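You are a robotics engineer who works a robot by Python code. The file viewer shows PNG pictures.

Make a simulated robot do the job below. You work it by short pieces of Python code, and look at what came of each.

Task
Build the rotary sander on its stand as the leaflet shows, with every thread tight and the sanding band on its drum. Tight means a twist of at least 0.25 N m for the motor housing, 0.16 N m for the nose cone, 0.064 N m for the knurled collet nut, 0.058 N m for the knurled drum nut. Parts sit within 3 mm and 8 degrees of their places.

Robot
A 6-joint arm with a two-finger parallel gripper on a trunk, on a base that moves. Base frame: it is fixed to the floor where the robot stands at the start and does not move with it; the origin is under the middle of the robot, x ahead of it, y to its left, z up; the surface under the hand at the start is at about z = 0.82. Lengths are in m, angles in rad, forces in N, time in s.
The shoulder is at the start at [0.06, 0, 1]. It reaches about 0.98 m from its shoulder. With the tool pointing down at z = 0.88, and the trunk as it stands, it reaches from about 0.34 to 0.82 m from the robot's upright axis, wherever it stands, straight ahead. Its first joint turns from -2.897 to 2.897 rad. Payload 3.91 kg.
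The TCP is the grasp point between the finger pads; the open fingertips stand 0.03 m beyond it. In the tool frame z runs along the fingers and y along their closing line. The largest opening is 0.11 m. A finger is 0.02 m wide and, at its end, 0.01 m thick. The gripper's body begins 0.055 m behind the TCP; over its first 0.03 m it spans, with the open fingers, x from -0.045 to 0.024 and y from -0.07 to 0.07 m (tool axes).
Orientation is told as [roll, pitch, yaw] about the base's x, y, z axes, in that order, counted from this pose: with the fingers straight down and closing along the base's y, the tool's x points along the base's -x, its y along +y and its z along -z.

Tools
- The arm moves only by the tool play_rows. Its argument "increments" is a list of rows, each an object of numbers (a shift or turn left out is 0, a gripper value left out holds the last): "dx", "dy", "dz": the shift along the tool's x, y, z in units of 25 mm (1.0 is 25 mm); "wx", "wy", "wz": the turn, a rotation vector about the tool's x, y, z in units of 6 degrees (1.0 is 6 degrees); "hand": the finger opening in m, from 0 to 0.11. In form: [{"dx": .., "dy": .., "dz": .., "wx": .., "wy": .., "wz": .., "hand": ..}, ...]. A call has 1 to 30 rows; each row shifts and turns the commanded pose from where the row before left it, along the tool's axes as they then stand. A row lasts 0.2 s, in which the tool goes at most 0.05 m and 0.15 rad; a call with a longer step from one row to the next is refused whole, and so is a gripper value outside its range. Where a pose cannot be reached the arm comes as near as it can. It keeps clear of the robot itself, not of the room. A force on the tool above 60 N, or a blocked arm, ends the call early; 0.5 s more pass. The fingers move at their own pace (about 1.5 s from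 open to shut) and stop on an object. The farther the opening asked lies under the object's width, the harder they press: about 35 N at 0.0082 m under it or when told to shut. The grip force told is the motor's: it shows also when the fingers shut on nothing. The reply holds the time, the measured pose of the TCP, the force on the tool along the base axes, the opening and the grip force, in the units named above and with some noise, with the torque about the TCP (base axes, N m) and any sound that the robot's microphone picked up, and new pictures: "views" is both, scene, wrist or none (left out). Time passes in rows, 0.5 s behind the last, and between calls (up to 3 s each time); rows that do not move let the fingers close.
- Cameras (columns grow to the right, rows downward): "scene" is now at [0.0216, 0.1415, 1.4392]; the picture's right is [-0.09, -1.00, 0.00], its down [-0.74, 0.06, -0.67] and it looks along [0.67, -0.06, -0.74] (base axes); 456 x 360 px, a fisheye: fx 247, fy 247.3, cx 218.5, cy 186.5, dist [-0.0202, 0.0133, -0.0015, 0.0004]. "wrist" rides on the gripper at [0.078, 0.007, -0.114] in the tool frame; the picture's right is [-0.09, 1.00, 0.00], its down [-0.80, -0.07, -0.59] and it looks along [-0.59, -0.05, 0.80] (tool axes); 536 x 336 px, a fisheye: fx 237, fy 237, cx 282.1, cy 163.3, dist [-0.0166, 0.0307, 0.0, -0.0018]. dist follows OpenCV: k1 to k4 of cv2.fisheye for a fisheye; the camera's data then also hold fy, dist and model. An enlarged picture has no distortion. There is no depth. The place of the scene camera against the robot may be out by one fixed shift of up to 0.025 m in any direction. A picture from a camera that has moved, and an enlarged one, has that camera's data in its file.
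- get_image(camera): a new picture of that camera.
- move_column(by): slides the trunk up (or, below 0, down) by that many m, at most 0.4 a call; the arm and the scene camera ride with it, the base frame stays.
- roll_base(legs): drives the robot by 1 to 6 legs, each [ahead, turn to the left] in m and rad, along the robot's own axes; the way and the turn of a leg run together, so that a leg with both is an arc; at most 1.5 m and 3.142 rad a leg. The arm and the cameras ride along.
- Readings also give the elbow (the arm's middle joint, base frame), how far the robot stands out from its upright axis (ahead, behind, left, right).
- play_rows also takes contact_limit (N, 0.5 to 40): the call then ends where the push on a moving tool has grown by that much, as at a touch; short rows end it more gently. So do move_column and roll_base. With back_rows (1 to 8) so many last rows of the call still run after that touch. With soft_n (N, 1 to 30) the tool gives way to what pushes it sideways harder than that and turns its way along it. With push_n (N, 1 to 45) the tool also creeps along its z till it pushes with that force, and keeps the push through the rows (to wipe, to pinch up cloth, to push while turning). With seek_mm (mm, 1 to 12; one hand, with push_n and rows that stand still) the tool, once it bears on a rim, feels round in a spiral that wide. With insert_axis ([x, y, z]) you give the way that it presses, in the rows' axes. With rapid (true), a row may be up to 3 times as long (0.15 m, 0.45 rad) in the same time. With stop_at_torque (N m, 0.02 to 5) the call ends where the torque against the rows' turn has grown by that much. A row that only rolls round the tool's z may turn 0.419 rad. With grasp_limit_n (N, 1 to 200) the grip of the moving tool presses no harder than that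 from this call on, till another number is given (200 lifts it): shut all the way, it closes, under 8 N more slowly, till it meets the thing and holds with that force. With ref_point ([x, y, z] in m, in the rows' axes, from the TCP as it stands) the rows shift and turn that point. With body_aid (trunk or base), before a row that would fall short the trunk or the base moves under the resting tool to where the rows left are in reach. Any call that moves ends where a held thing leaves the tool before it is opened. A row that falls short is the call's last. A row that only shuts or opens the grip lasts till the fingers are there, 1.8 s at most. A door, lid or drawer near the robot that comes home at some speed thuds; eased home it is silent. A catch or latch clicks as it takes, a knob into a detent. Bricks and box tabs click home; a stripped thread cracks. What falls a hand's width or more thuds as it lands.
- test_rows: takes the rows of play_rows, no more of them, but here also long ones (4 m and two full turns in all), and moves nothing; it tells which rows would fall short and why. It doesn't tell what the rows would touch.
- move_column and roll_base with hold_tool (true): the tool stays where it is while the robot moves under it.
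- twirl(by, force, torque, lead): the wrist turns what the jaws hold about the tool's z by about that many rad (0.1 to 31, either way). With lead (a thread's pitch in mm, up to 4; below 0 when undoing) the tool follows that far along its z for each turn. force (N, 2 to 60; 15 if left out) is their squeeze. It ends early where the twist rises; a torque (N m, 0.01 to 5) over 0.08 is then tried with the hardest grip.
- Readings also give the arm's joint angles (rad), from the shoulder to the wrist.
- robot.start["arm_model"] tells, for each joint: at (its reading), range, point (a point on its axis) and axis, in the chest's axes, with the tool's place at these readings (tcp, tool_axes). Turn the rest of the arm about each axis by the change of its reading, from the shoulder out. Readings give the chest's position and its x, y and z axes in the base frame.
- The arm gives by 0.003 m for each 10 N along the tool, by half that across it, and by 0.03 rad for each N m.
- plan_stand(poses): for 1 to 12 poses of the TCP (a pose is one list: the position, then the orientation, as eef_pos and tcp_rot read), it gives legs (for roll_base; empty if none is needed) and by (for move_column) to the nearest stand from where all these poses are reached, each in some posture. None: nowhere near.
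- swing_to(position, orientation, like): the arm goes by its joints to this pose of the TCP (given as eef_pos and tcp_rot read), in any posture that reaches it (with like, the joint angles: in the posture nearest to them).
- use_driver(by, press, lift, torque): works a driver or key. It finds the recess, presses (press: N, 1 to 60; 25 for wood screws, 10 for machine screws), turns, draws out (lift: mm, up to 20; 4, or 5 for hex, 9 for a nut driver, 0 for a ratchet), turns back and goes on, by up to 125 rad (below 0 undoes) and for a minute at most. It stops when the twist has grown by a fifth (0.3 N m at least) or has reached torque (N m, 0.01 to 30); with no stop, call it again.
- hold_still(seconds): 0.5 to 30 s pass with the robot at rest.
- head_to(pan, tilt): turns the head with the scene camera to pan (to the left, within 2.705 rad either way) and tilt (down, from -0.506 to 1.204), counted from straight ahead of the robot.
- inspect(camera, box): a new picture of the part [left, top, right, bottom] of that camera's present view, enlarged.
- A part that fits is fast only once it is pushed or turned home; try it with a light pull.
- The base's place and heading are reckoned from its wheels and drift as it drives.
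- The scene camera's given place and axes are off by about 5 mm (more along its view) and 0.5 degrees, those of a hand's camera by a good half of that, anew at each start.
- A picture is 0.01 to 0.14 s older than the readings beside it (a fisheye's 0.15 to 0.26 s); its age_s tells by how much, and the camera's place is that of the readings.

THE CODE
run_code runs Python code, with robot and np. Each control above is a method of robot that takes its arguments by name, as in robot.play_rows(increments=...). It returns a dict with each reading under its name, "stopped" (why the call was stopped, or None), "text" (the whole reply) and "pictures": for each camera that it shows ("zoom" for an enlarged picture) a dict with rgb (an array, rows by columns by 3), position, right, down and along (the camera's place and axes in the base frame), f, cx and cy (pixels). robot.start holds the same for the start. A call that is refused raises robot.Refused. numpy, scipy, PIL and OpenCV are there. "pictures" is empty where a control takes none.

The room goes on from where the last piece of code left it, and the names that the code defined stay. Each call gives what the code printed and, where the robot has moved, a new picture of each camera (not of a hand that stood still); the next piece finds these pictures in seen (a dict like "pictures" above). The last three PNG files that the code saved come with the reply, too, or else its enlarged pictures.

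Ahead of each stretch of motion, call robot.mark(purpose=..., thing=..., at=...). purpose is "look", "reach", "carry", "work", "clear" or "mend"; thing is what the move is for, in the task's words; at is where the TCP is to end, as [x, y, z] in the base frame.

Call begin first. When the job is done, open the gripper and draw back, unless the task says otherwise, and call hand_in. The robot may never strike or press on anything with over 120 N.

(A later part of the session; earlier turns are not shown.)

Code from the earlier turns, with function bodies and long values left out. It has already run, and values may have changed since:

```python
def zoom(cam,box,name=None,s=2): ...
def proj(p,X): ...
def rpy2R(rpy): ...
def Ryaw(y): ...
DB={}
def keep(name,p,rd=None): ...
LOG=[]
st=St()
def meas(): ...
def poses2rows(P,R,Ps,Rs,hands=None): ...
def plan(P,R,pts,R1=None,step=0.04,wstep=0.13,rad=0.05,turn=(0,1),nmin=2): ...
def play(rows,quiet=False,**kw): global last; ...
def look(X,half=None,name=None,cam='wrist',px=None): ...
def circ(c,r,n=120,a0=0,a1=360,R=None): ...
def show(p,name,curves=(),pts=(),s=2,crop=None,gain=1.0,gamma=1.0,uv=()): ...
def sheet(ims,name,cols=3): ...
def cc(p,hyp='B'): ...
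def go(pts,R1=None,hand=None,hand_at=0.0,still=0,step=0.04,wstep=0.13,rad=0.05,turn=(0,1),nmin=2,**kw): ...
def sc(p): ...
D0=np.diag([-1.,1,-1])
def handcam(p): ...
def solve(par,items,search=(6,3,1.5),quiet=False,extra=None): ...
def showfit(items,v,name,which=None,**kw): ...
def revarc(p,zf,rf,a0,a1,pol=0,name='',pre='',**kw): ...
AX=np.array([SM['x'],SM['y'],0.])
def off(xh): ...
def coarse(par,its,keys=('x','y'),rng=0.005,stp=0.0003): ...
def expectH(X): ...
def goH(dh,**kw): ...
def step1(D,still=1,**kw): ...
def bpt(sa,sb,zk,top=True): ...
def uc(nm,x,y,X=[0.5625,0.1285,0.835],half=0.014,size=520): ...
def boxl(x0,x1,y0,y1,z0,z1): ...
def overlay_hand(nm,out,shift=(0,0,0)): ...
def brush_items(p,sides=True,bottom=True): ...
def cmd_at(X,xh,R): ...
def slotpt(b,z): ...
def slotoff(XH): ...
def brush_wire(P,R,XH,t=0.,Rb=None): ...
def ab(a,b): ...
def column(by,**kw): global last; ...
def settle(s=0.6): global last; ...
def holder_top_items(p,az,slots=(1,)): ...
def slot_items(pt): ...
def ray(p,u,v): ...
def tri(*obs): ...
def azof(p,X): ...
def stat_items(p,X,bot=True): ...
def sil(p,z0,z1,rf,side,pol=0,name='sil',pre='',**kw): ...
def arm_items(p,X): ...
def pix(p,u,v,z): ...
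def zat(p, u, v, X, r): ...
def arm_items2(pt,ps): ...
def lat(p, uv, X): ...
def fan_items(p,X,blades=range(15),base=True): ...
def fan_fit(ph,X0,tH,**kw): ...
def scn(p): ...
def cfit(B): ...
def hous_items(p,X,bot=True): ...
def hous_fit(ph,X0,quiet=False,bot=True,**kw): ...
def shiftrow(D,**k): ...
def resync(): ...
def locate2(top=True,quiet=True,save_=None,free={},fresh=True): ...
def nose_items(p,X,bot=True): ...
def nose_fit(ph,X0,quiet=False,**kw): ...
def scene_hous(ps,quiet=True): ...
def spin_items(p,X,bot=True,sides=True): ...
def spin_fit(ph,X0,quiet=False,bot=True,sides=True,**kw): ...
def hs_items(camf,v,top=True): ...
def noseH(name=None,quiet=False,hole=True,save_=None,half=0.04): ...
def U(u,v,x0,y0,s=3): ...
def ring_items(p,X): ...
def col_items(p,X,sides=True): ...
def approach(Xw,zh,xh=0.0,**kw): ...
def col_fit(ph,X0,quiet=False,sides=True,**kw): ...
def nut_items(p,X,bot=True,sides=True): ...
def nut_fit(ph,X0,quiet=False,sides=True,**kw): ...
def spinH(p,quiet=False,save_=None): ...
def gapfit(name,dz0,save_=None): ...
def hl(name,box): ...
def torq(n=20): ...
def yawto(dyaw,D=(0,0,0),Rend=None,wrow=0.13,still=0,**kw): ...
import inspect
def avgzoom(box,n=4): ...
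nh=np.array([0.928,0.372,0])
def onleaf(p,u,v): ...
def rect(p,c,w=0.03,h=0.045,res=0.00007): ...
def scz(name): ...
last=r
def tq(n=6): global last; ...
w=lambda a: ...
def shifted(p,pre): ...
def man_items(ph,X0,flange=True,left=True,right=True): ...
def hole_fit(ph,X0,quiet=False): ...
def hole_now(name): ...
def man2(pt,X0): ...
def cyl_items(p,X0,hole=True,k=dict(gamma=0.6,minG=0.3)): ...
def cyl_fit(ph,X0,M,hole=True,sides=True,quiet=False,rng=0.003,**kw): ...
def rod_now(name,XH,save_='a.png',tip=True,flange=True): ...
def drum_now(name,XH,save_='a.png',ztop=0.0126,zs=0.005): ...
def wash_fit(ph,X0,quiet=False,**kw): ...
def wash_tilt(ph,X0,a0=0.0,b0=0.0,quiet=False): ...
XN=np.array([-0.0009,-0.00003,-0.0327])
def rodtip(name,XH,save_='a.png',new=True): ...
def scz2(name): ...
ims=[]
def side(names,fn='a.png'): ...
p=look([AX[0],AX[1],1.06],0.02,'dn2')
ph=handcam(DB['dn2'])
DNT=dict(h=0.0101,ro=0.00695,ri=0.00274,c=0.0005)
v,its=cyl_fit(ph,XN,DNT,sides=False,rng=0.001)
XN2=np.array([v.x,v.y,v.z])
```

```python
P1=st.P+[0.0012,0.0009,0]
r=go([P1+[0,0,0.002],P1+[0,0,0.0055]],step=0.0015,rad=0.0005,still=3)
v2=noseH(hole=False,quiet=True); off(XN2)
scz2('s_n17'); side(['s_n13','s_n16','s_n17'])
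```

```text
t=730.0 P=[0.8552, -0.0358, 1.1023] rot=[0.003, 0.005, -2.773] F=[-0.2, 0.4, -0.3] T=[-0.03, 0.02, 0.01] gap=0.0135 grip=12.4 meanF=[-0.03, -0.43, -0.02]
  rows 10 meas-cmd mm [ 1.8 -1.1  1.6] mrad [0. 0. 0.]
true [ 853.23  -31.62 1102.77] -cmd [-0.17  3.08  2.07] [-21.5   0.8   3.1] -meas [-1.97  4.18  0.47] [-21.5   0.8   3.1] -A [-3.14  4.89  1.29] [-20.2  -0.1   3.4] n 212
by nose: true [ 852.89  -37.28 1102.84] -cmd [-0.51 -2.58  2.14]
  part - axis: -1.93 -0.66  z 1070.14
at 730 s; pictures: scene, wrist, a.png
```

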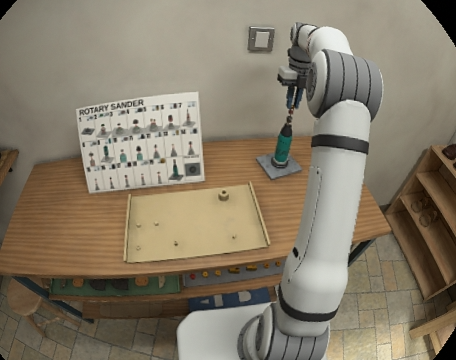

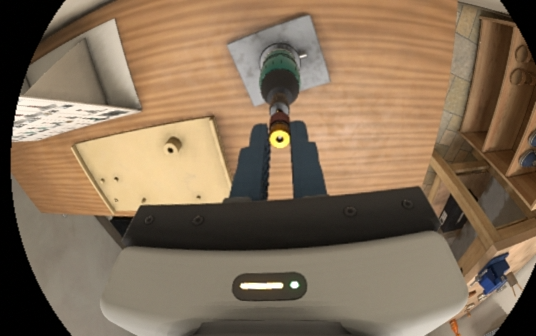

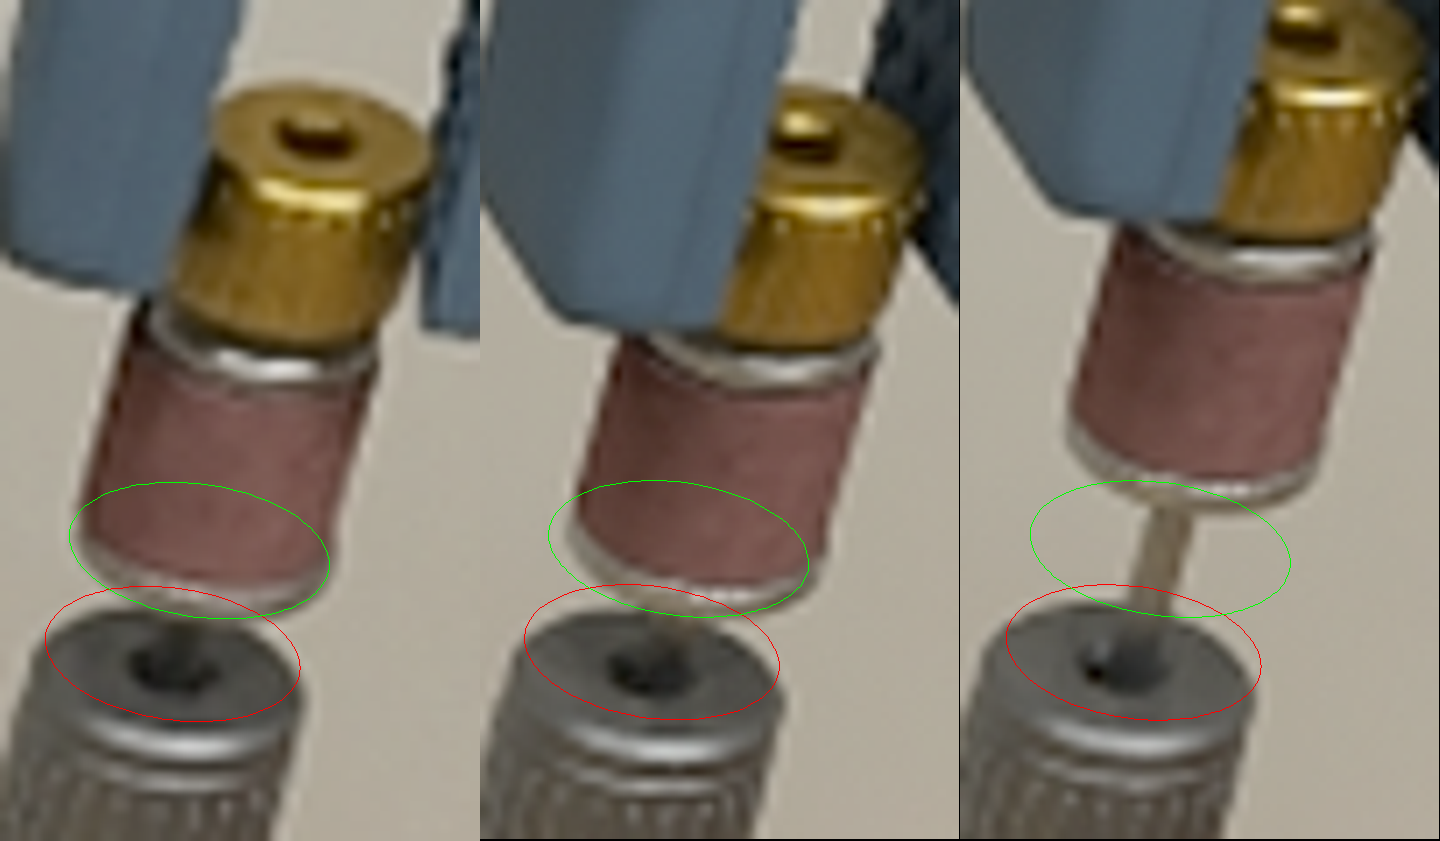

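```python
z0=meas()[0][2]
P1=st.P+[0.0005,0.0003,0]
Ps=np.array([P1+[0,0,-z] for z in np.arange(0.001,0.0106,0.0007)])
r=play(poses2rows(st.P,st.R,Ps,[st.R]*len(Ps),[None]*len(Ps))+[{'dx':0.0}],contact_limit=3.0)
Pm,Rm=meas(); st.P=np.array([P1[0],P1[1],Pm[2]]) if r['stopped'] else Ps[-1]; print('sank',(z0-Pm[2])*1000)
scz2('s_n18'); side(['s_n13','s_n17','s_n18'])
```

```text
t=733.2 P=[0.8539, -0.036, 1.0905] rot=[0.003, 0.005, -2.773] F=[-0.5, 0.1, -1.2] T=[-0.02, 0.04, -0.01] gap=0.0135 grip=12.9
sank 11.800000000000033
at 733 s; pictures: scene, wrist, a.png
```

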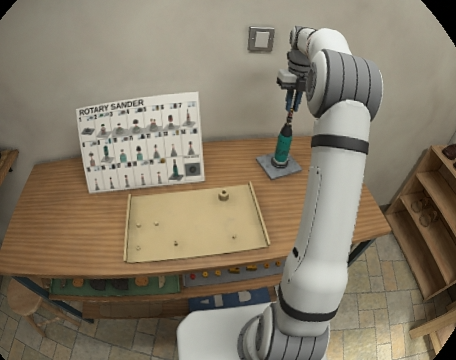

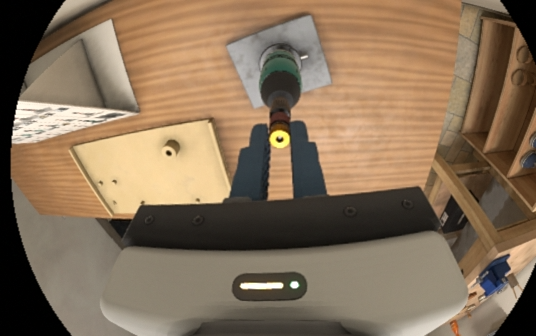

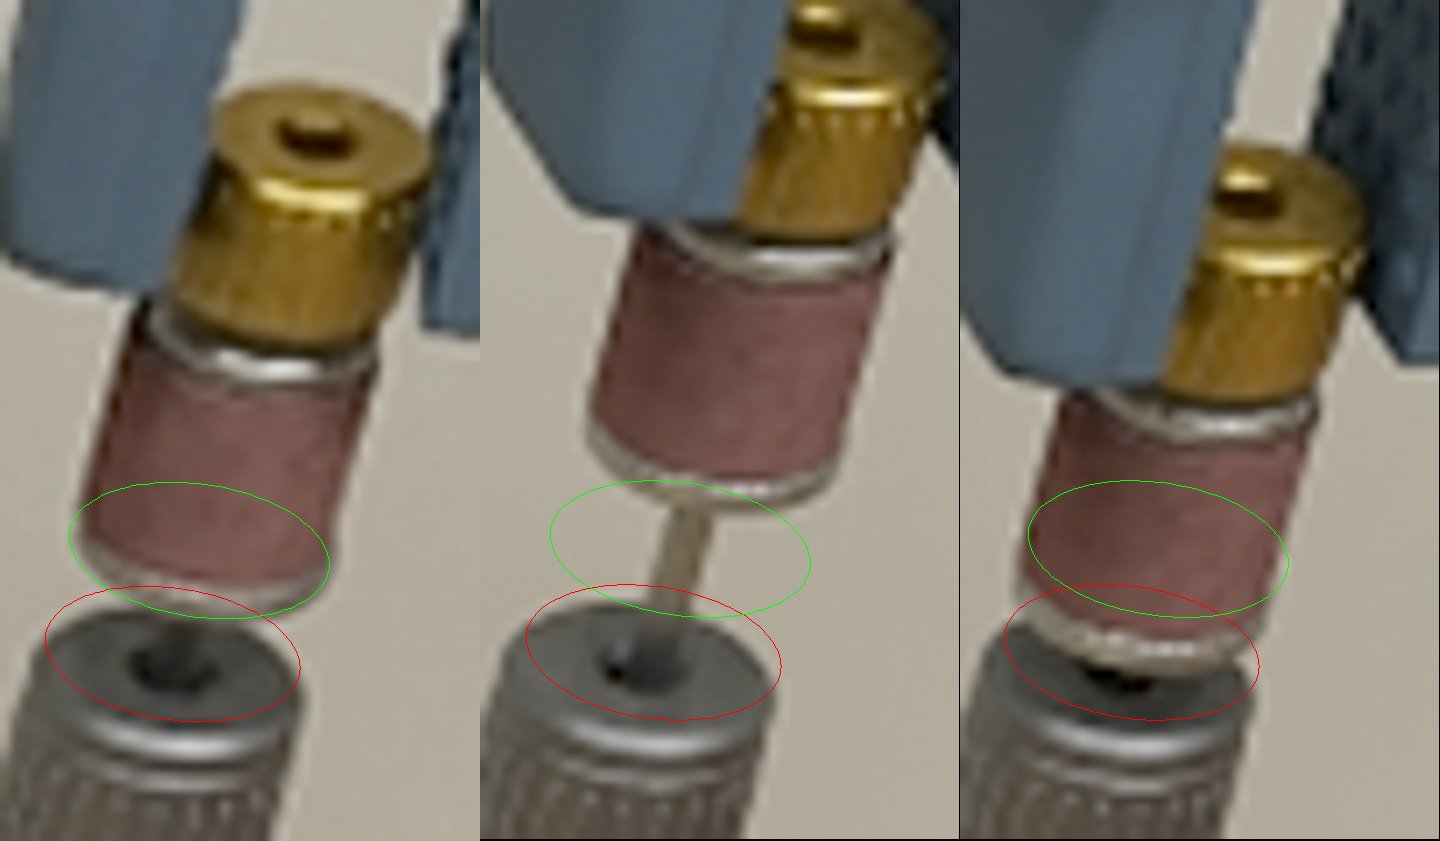

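```python
AH=np.array([0.648,0.130,0.854])
r=robot.get_image(camera='scene')['pictures']['scene']; u,v=proj(r,AH)
p=avgzoom([u-19,v-19,u+19,v+19]); keep('s_ah',p); ps=sc(p)
im1=show(ps,None,[circ(AH,0.013),circ(AH,0.0078),circ(AH-[0,0,0.026],0.013)],s=3,crop=(128,128,328,348),gamma=0.8)
pw=cc(look(AH,0.03,'w_ah')); u,v=proj(pw,AH)
im2=show(pw,None,[circ(AH,0.013),circ(AH,0.0078),circ(AH-[0,0,0.026],0.013)],s=3,crop=(u-100,v-110,u+100,v+110),gamma=0.8)
sheet([im1,im2],'a.png',2)
sheet([show(DB[k],None,s=1.5,gamma=0.8) for k in ['w2arm','w41arm']],'b.png',2)
```

```text
at 733 s; pictures: a.png, b.png
```

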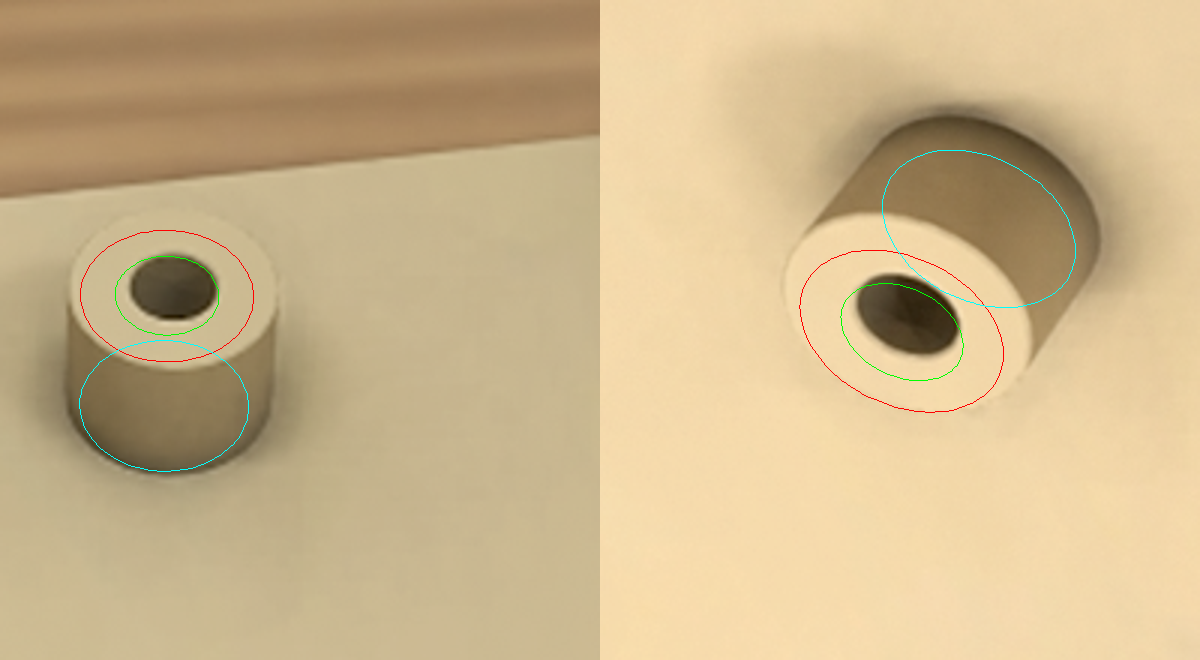

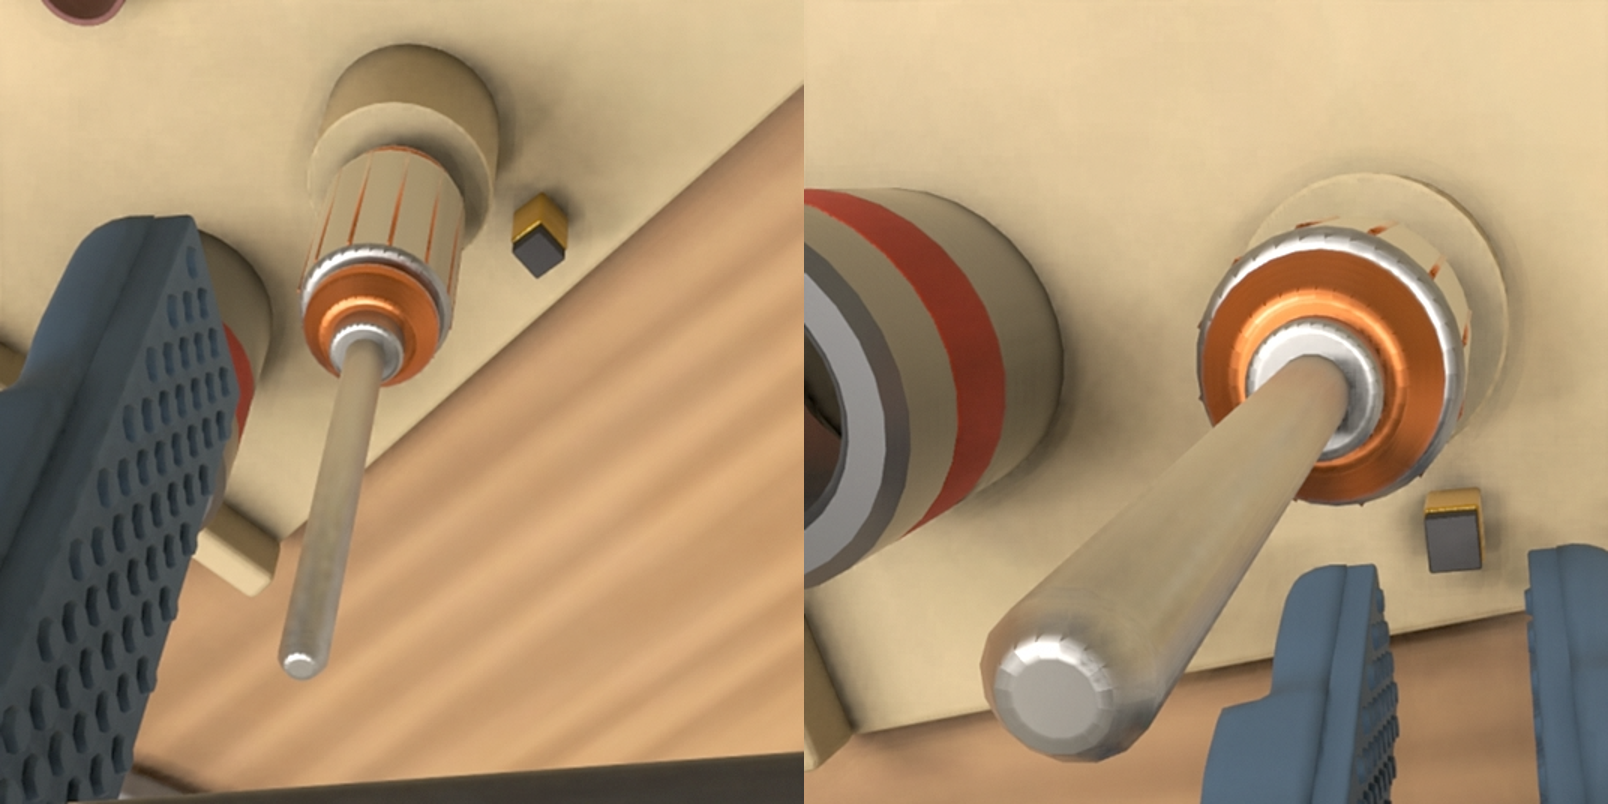

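```python
AH=np.array([0.6497,0.1292,0.854]); TIP2=XN2+[0,0,-0.0419]
R=Ryaw(0.0); tgt=cmd_at(AH+[0,0,0.012],TIP2,R)+[-0.0015,0.002,0]; print(tgt)
robot.mark(purpose="mend",thing="mandrel with drum and knurled drum nut",at=[float(AH[0]),float(AH[1]),0.907])
R0=st.R.copy(); P0=st.P.copy()
Ps=[P0+[0,0,z] for z in (0.003,0.008,0.015,0.024,0.034)]; Rs=[R0]*5
Ps2,Rs2,u=plan(Ps[-1],R0,np.array([P0+[0,0,0.046],P0+[-0.09,0.07,0.035],tgt+[0.0,0.0,0.06],tgt]),R,0.04,0.14,0.03,(0,1),2)
Ps=np.vstack([Ps,Ps2]); Rs=Rs+list(Rs2); rows=poses2rows(P0,R0,Ps,Rs,[None]*len(Ps))+[{'dx':0.0}]*3; print(len(rows),sum(r_.get('wz',0) for r_ in rows)*np.radians(6))
t=robot.test_rows(increments=rows[:30]); print(t['text'][:300])
```

```text
[0.648  0.1319 0.9404]
31 -2.7729968897185464
every row is in reach
at 733 s; pictures: scene, wrist
```

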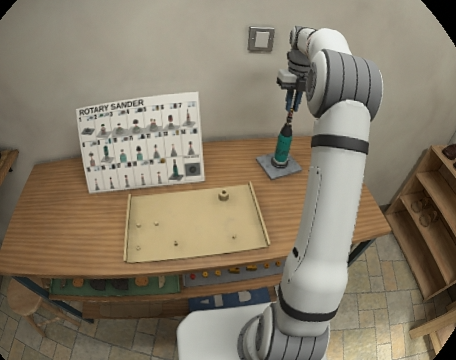

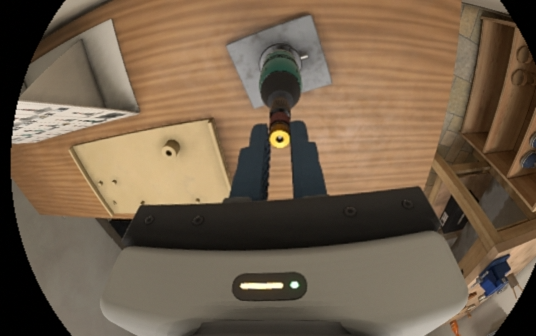

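```python
R=Ryaw(-2.38); tgt=cmd_at(AH+[0,0,0.012],TIP2,R)+[-0.001,0.001,0]
Ps=[P0+[0,0,z] for z in (0.003,0.008,0.015,0.024,0.034)]; Rs=[R0]*5
Ps2,Rs2,u=plan(Ps[-1],R0,np.array([P0+[0,0,0.046],P0+[-0.09,0.07,0.035],tgt+[0.0,0.0,0.06],tgt]),R,0.036,0.14,0.03,(0,1),2)
Ps=np.vstack([Ps,Ps2]); Rs=Rs+list(Rs2); rows=poses2rows(P0,R0,Ps,Rs,[None]*len(Ps))+[{'dx':0.0}]*4; print(len(rows))
r=play(rows); st.P=Ps[-1].copy(); st.R=R; print(last['joint angles'],np.round((meas()[0]-st.P)*1000,2))
p=look(AH+[0,0,0.015],0.035,'ahhov'); ph=handcam(p); X0=expectH(AH); print(X0*1000)
show(ph,'a.png',[circ(X0,0.0157),circ(X0,0.0064)],gamma=0.8)
rr=robot.get_image(camera='scene')['pictures']['scene']; u,v=proj(rr,AH+[0,0,0.025]); p=avgzoom([u-19,v-19,u+19,v+19]); keep('s_ah2',p); show(p,'b.png',gamma=0.8,s=3,crop=(100,60,356,400))
```

```text
29
t=735.3 P=[0.8417, -0.0284, 1.1345] rot=[0.003, 0.005, -2.923] F=[0.1, -0.2, -0.5] T=[0.02, 0.03, -0.01] gap=0.0135 grip=12.4 | out of reach, approached as far as the arm can: row 8 (row 8: joint 6 at its end (1 is at the shoulder); short by 0.008 m and 0.052 rad)
[0.253, 0.536, 0.0, 1.096, -0.003, 1.506, 3.011] [ 193.24 -160.29  194.11]
[ -72.1349  238.0214 -280.222 ]
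at 735 s; pictures: scene, wrist, a.png, b.png
```

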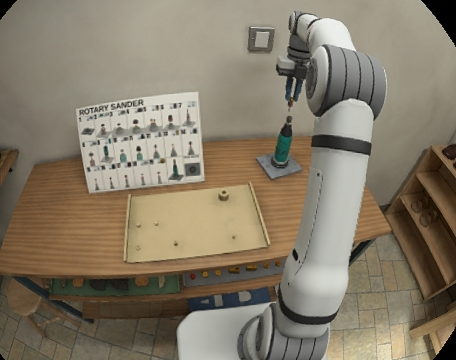

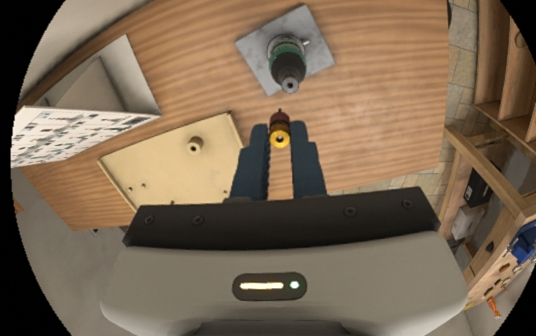

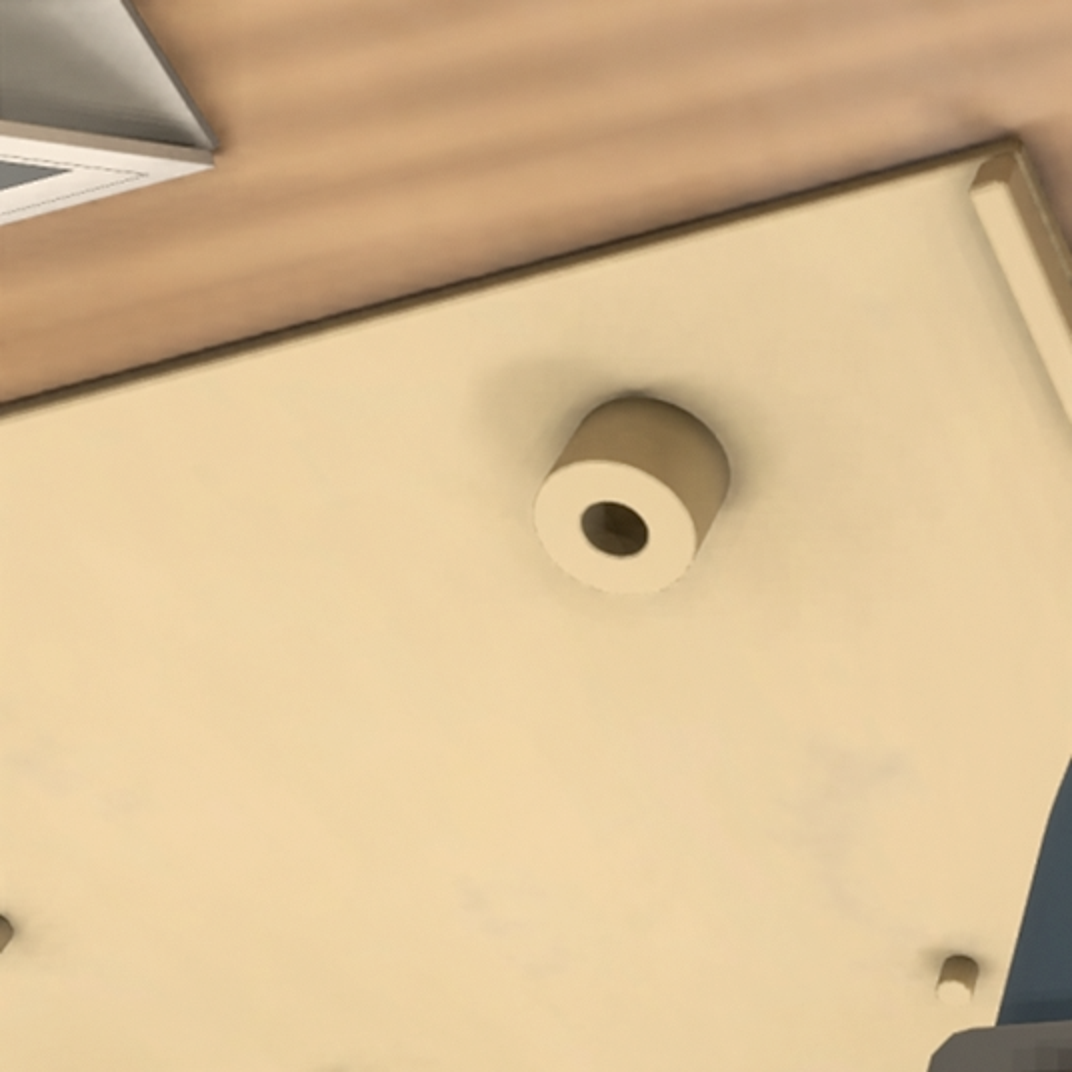

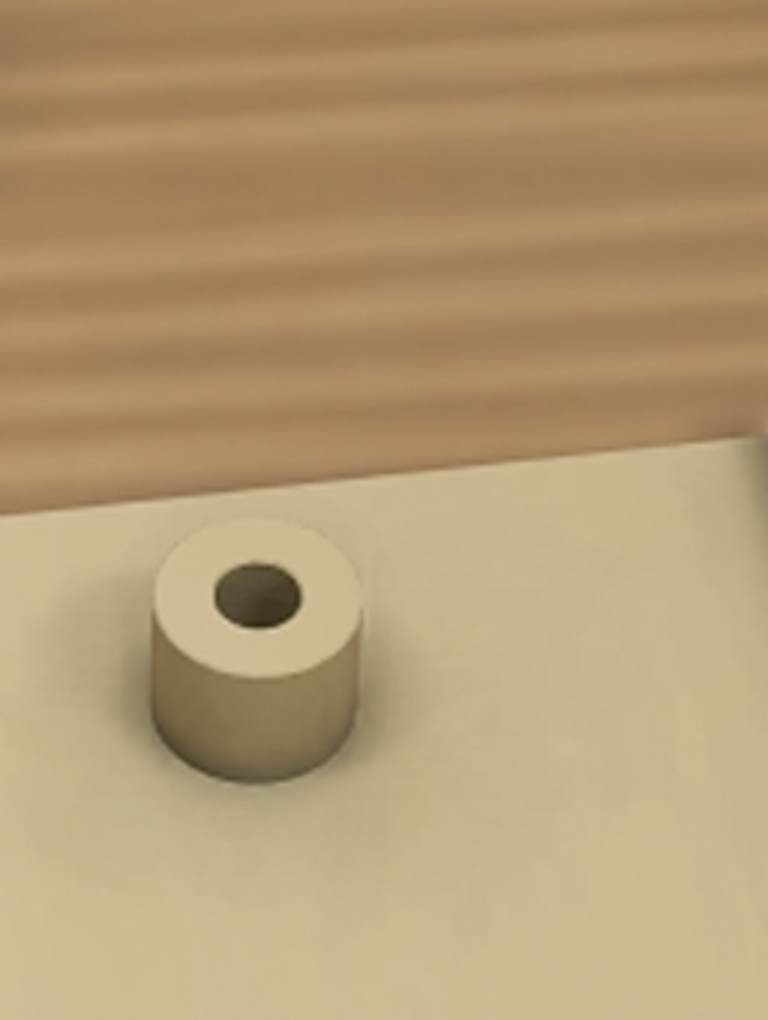

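```python
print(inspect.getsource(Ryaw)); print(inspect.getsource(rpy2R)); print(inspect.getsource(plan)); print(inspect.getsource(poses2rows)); print(D0); print(LOG[-1])
import re
for nm,f in list(globals().items()):
    if inspect.isfunction(f) and f.__globals__ is globals():
        names=set(f.__code__.co_names)
        for c in f.__code__.co_consts:
            if hasattr(c,'co_names'): names|=set(c.co_names)
        hit_=names&{'R0','P0','T','F','w','k','a','v','p','R','d','H','X0','Nn','th','nh','al','base','P1','P4','PT','MF','MW','RT','XM','XD','XB','XW','XN','AH','ZB','Hn','Hw','Tip','tops','fl','im','its','par','ps','pt','ph','e','u','y','r','t','c','z0','Fz'}
        if hit_: print(nm,hit_)
```

```text
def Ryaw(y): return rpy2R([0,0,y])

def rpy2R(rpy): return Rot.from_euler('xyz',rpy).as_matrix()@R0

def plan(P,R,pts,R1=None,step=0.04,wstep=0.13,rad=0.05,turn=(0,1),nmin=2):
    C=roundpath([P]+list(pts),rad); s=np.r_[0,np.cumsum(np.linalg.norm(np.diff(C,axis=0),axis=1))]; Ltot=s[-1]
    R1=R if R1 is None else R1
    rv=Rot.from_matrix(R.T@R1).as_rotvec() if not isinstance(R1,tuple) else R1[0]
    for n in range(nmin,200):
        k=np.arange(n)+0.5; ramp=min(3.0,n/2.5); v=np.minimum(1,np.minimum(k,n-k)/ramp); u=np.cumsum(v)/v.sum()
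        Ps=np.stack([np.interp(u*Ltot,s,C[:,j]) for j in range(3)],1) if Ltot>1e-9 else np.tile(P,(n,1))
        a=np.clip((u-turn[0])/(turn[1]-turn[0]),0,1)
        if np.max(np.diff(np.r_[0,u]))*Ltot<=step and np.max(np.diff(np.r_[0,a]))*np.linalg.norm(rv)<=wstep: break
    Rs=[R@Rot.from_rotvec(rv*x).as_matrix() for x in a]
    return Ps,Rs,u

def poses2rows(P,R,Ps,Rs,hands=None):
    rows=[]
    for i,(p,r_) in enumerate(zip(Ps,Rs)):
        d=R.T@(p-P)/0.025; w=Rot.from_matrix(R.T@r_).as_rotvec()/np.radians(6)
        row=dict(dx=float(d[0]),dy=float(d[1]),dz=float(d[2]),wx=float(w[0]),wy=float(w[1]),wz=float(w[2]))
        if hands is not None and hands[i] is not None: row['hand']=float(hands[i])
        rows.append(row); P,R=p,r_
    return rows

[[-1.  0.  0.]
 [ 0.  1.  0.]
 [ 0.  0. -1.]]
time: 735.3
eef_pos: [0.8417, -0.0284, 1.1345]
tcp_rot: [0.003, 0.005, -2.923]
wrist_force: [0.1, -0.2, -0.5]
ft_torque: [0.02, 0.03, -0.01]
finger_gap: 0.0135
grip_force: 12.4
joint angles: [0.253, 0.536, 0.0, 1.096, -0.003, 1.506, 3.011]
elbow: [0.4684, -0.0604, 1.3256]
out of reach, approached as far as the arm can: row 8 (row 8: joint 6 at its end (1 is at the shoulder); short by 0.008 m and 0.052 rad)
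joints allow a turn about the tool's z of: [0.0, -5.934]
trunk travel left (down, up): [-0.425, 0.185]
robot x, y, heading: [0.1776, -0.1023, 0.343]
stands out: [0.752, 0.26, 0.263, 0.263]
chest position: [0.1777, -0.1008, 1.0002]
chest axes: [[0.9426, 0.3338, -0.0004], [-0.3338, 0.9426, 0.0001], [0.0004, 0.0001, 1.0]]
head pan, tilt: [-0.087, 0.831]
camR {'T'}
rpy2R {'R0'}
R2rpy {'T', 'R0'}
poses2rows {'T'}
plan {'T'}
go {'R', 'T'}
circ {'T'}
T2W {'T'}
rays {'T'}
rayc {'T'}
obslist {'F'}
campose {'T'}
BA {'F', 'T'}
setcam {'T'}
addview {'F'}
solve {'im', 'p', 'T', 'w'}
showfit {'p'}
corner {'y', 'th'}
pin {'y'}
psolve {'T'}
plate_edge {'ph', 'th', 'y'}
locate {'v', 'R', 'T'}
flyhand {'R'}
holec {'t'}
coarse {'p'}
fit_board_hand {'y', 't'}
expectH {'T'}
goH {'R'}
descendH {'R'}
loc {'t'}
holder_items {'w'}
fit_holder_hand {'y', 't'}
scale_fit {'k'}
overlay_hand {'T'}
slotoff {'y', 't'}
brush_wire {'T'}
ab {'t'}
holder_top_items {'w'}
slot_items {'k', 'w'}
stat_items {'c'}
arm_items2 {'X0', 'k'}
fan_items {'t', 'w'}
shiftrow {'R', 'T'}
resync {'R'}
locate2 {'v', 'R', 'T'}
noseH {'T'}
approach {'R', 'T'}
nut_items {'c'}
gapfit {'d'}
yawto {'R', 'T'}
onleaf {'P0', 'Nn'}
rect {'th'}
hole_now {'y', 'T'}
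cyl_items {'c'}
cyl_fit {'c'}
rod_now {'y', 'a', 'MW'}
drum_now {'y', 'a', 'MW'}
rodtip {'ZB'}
at 735 s; pictures: none, as the robot has not moved
```

```python
R0=D0.copy(); P0=nh*0.724+[0,0,0.82]
resync(); print(st.P,last['tcp_rot'])
R=Ryaw(-2.38); tgt=cmd_at(AH+[0,0,0.018],TIP2,R)+[-0.001,0.001,0]
Ps,Rs,u=plan(st.P,st.R,np.array([st.P+[-0.08,0.065,-0.01],tgt+[0.0,0.0,0.06],tgt]),R,0.036,0.14,0.03,(0,0.6),2)
rows=poses2rows(st.P,st.R,Ps,Rs,[None]*len(Ps))+[{'dx':0.0}]*4
t=robot.test_rows(increments=rows); print(len(rows),t['text'][:200])
if t['text'].startswith('every row'):
    r=play(rows); st.P=Ps[-1].copy(); st.R=R; print(last['joint angles'],np.round((meas()[0]-st.P)*1000,2))
    p=look(AH+[0,0,0.02],0.035,'ahhov'); ph=handcam(p); X0=expectH(AH); print(X0*1000)
    show(ph,'a.png',[circ(X0,0.0157),circ(X0,0.0064)],gamma=0.8)
    rr=robot.get_image(camera='scene')['pictures']['scene']; u,v=proj(rr,AH+[0,0,0.025]); p=avgzoom([u-19,v-19,u+19,v+19]); keep('s_ah2',p); show(p,'b.png',gamma=0.8,s=3,crop=(100,60,356,400))
```

```text
[ 0.8407 -0.0268  1.1345] [0.003, 0.005, -2.923]
17 every row is in reach
t=738.8 P=[0.646, 0.1323, 0.944] rot=[0.004, 0.002, -2.38] F=[0.1, 0.3, 0.3] T=[0.0, 0.02, 0.0] gap=0.0135 grip=12.3 meanF=[-0.2, -0.25, -0.28]
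[-0.138, 0.319, 0.0, 1.979, -0.003, 0.84, 2.862] [-1.06  1.95 -2.4 ]
[ -0.3586   4.4368 -90.0194]
at 739 s; pictures: scene, wrist, a.png, b.png
```

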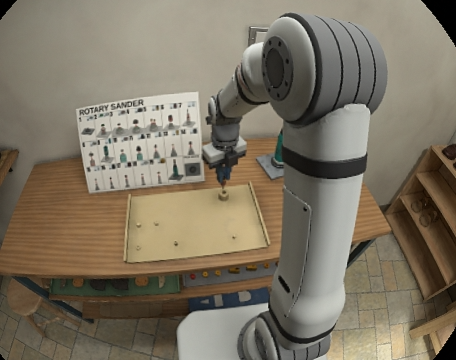

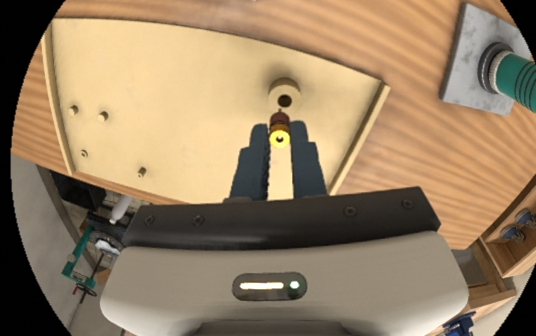

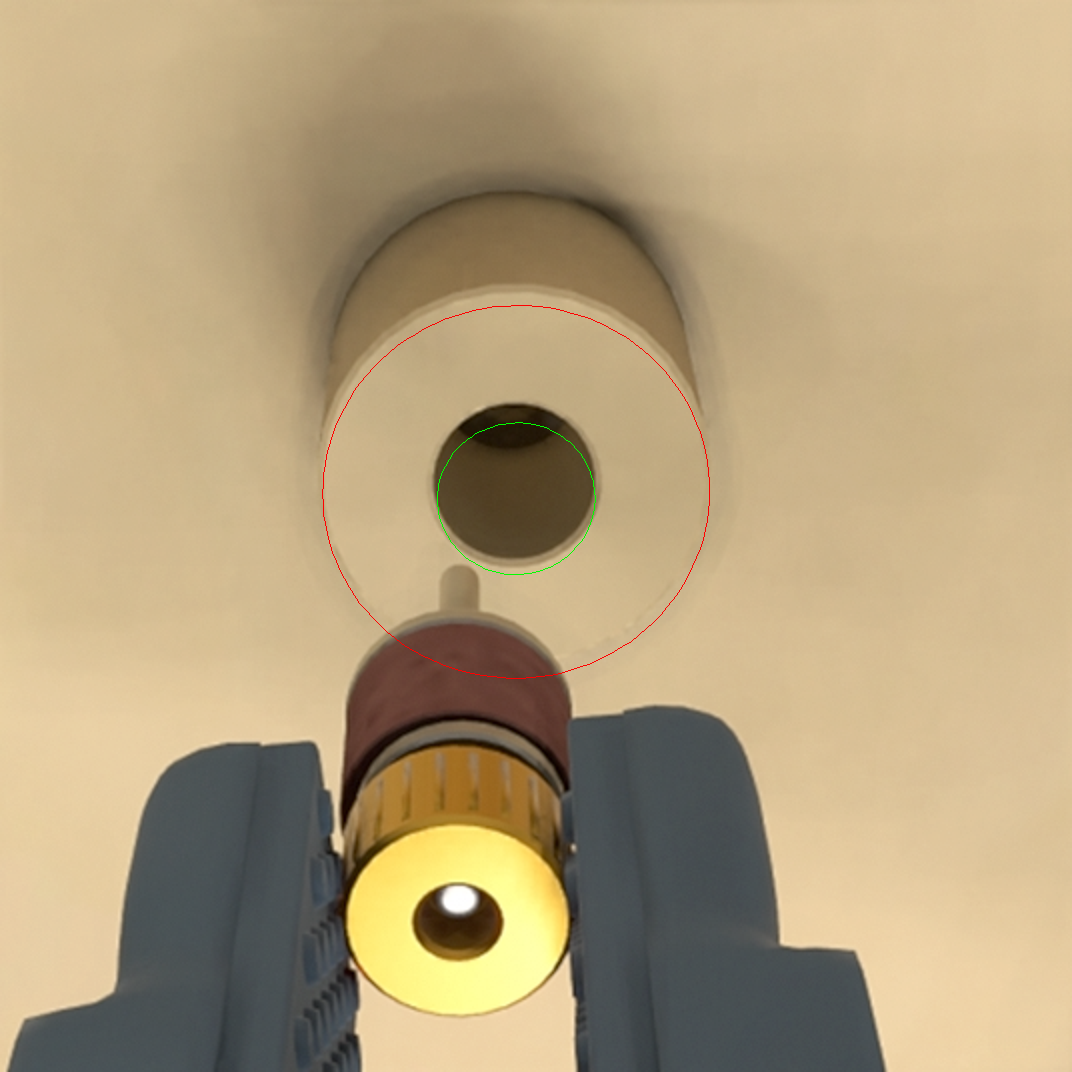

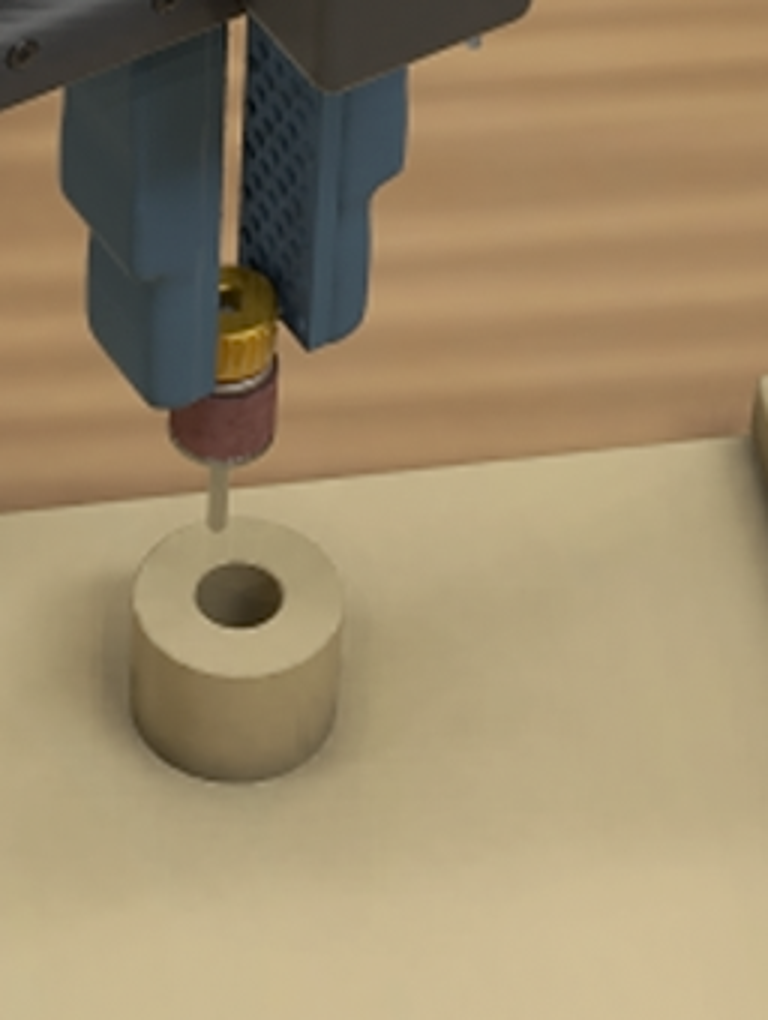

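```python
ph=handcam(DB['ahhov']); X0=expectH([AH[0],AH[1],0.828]); a=azof(ph,X0); k=dict(gamma=0.8,minG=0.3)
its=[revarc(ph,0.0004,'ro',a-70,a+70,0,'bot',n=24,**k),revarc(ph,lambda v:v.h-0.0004,'ro',a-60,a+60,-1,'top',n=24,**k),revarc(ph,lambda v:v.h-0.0004,'ri',0,360,1,'hole',n=36,**k),revarc(ph,'zf','ri',a+160,a+200,0,'floor',n=8,**k)]
par=dict(x=(X0[0]-0.001,0.003),y=(X0[1],0.003),z=X0[2],h=(0.0255,0.003),ro=(0.0157,0.001),ri=(0.0064,0.0005),zf=(0.0,0.005))
vh=solve(par,its,(6,3,1.5)); showfit(its,vh,'a.png',crop=(140,70,380,350),s=3.5)
HH=np.array([vh.x,vh.y,vh.z+vh.h]); print('sleeve top in hand',HH*1000)
```

```text
x=-1.93(0.06)  y=4.34(0.02)  h=26.51(0.14)  ro=15.89(0.03)  ri=6.51(0.02)  zf=1.25(0.20)
   bot 18/24 m-0.00 s0.58; top 24/24 m0.04 s0.16; hole 36/36 m0.00 s0.11; floor 8/8 m0.03 s0.15
sleeve top in hand [ -1.9258   4.3355 -89.5068]
at 739 s; pictures: a.png
```

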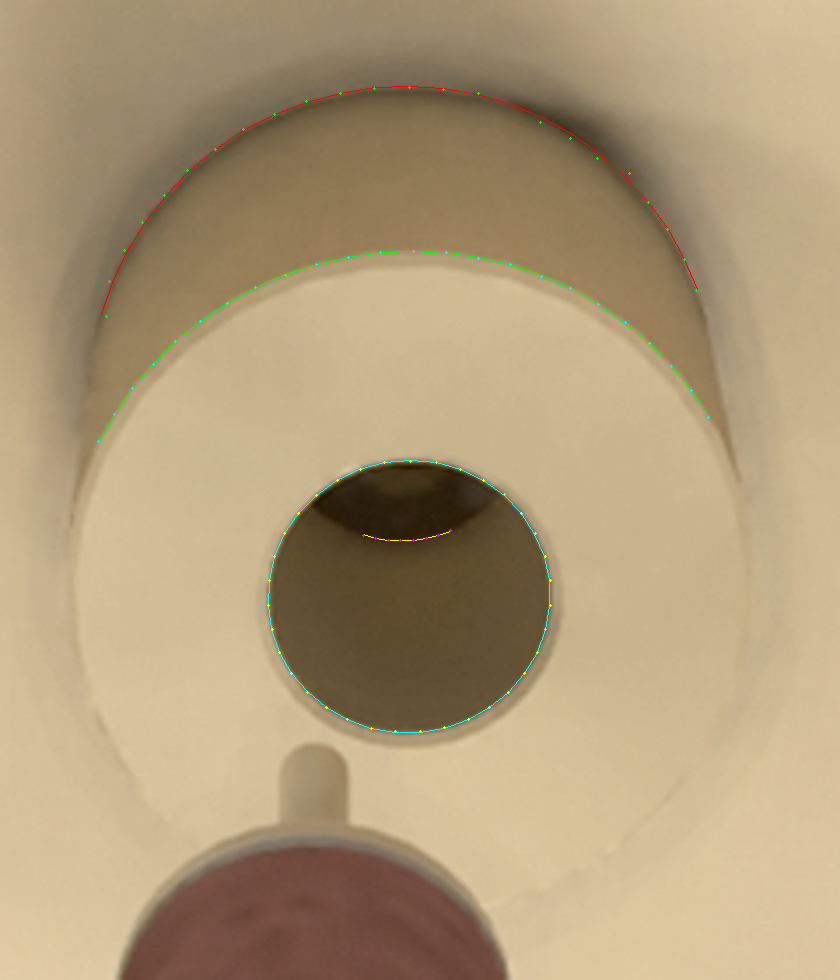

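```python
D=(st.R@D0)@np.array([-0.0016,0.0028,0]); r=go([st.P+D+[0,0,-0.008],st.P+D+[0,0,-0.0315]],step=0.007,rad=0.003,still=3)
def sleeveH(name,X0=None,save_='a.png'):
    p=look(AH+[0,0,0.008],0.03,name); ph=handcam(p); X0=expectH([AH[0],AH[1],0.828]); a=azof(ph,X0); k=dict(gamma=0.8,minG=0.3)
    its=[revarc(ph,0.0004,'ro',a-60,a+60,0,'bot',n=24,**k),revarc(ph,lambda v:v.h-0.0004,'ro',a-60,a+60,-1,'top',n=24,**k)]
    par=dict(x=(X0[0],0.003),y=(X0[1],0.003),z=X0[2],h=0.0265,ro=0.01589)
    v=solve(coarse(par,its,rng=0.004,stp=0.0003),its,(3,2,1.2)); showfit(its,v,save_); return np.array([v.x,v.y,v.z+v.h])
Pm,Rm=meas(); HH=sleeveH('ahlow'); print('sleeve top in hand',HH*1000,'nut',XN2*1000)
def sczh(name):
    rr=robot.get_image(camera='scene')['pictures']['scene']; u,v=proj(rr,AH+[0,0,0.015]); p=avgzoom([u-19,v-19,u+19,v+19],3); return keep(name,p)
show(sczh('s_ah3'),'b.png',gamma=0.8,s=6,crop=(130,150,270,310))
```

```text
t=741.1 P=[0.6516, 0.1284, 0.9155] rot=[0.004, 0.002, -2.38] F=[0.6, -0.1, 0.8] T=[0.01, -0.02, 0.02] gap=0.0135 grip=12.8 meanF=[0.06, 0.04, -0.25]
  rows 11 meas-cmd mm [ 1.44 -1.03  0.6 ] mrad [-1.5 -4.2 -0. ]
x=-0.03(0.02)  y=-1.67(0.03)
   bot 20/24 m-0.17 s0.51; top 24/24 m0.06 s0.29
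sleeve top in hand [ -0.0266  -1.6703 -60.9899] nut [ -0.8401   0.0393 -32.7   ]
at 741 s; pictures: scene, wrist, a.png, b.png
```

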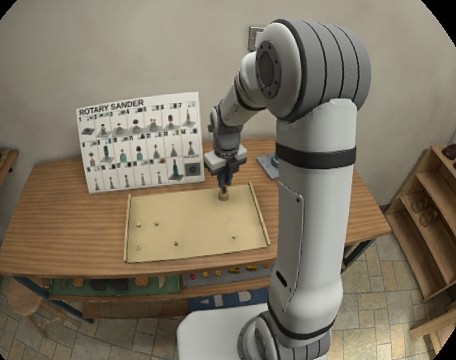

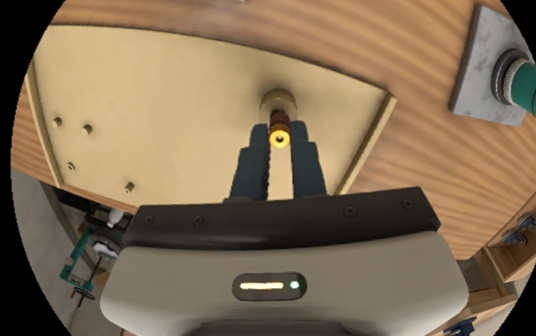

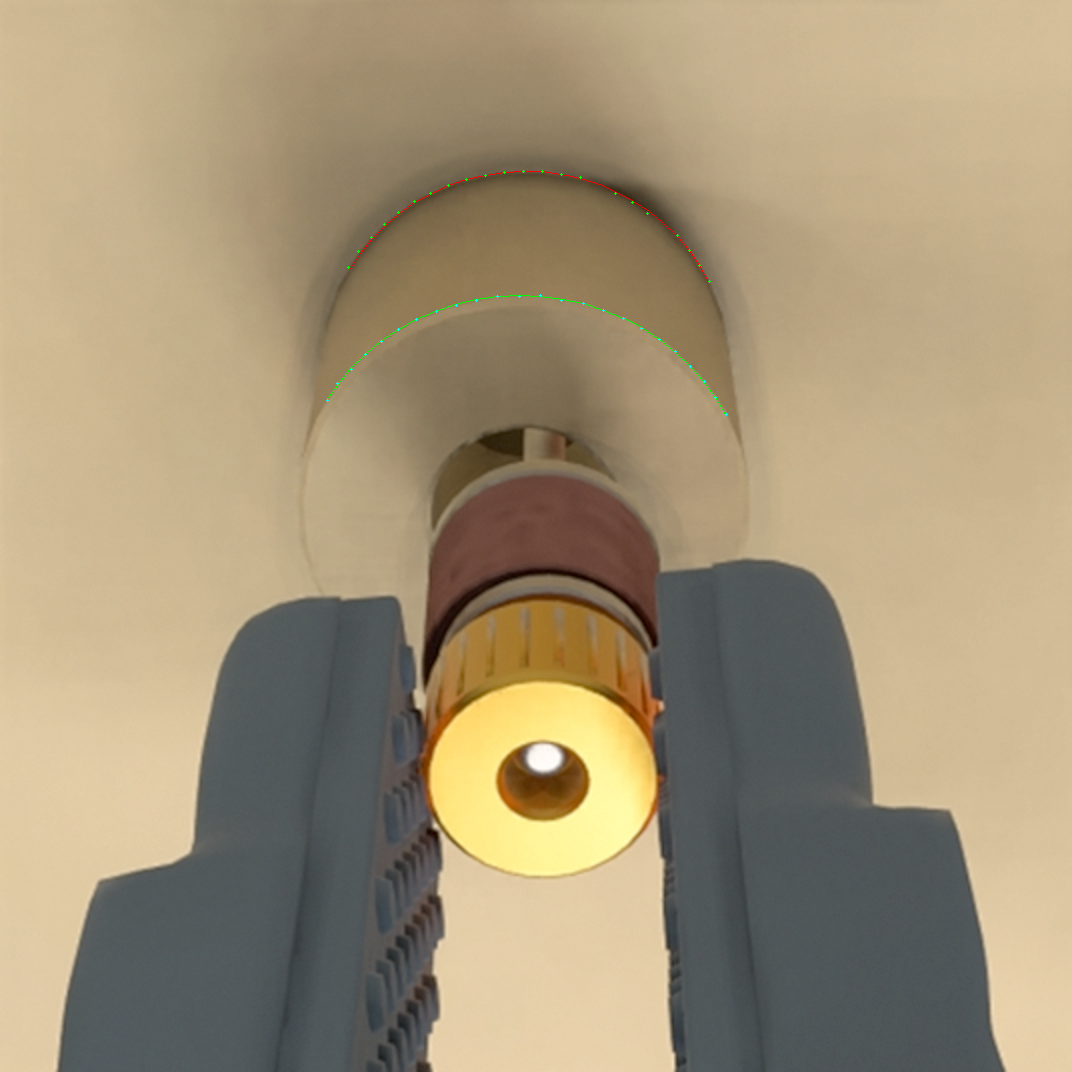

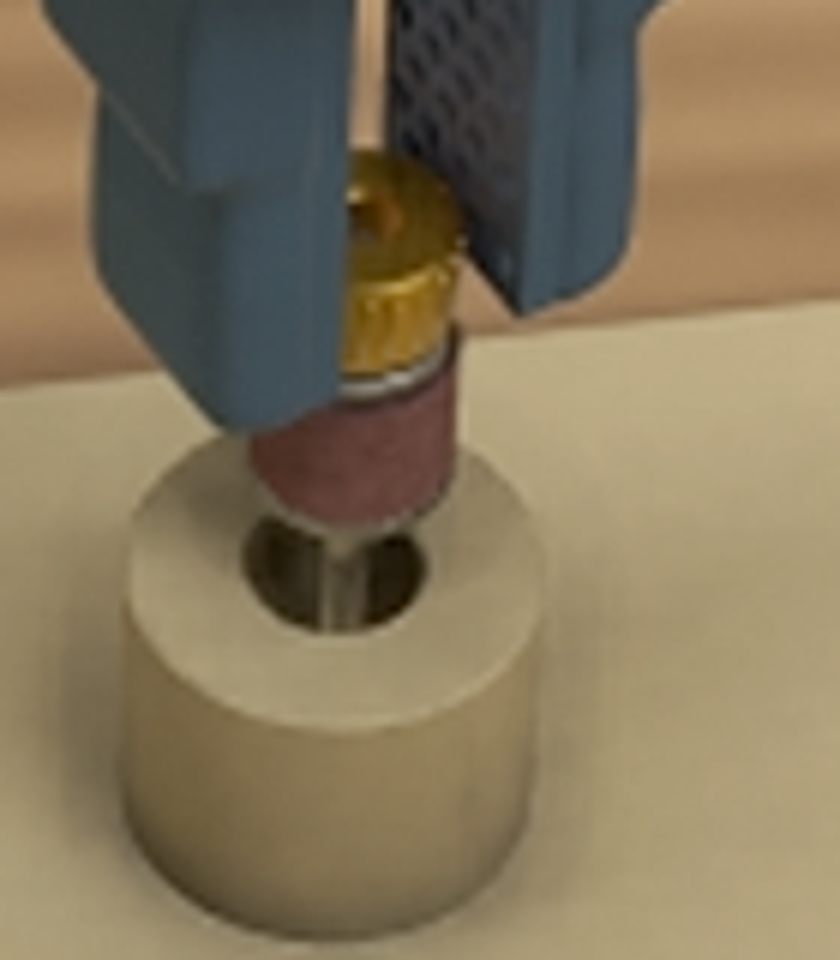

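```python
z0=meas()[0][2]
D=(st.R@D0)@np.array([0.0007,-0.0015,0]); P1=st.P+D; P1[2]=st.P[2]
Ps=np.array([P1+[0,0,-z] for z in [0.0015,0.0035,0.005]+list(np.arange(0.006,0.013,0.0008))])
r=play(poses2rows(st.P,st.R,Ps,[st.R]*len(Ps),[None]*len(Ps))+[{'dx':0.0}],contact_limit=2.5)
Pm,Rm=meas(); st.P=np.array([P1[0],P1[1],Pm[2]]) if r['stopped'] else Ps[-1]; print('sank',(z0-Pm[2])*1000)
HH=sleeveH('ahlow2'); print('sleeve top in hand',HH*1000)
show(sczh('s_ah4'),'b.png',gamma=0.8,s=6,crop=(130,150,270,310))
```

```text
t=743.8 P=[0.6503, 0.1284, 0.904] rot=[0.004, 0.002, -2.38] F=[-1.2, -1.1, 1.3] T=[-0.01, -0.01, 0.01] gap=0.0135 grip=12.5 STOP:stopped in row 11: the force on the tool changed by as much as was asked; the commanded pose now lies on the row's line, as far along as the tool got
sank 11.499999999999954
x=-1.58(0.02)  y=-1.09(0.03)
   bot 18/24 m0.17 s0.36; top 24/24 m-0.13 s0.28
sleeve top in hand [ -1.5759  -1.0948 -49.4955]
at 744 s; pictures: scene, wrist, a.png, b.png
```

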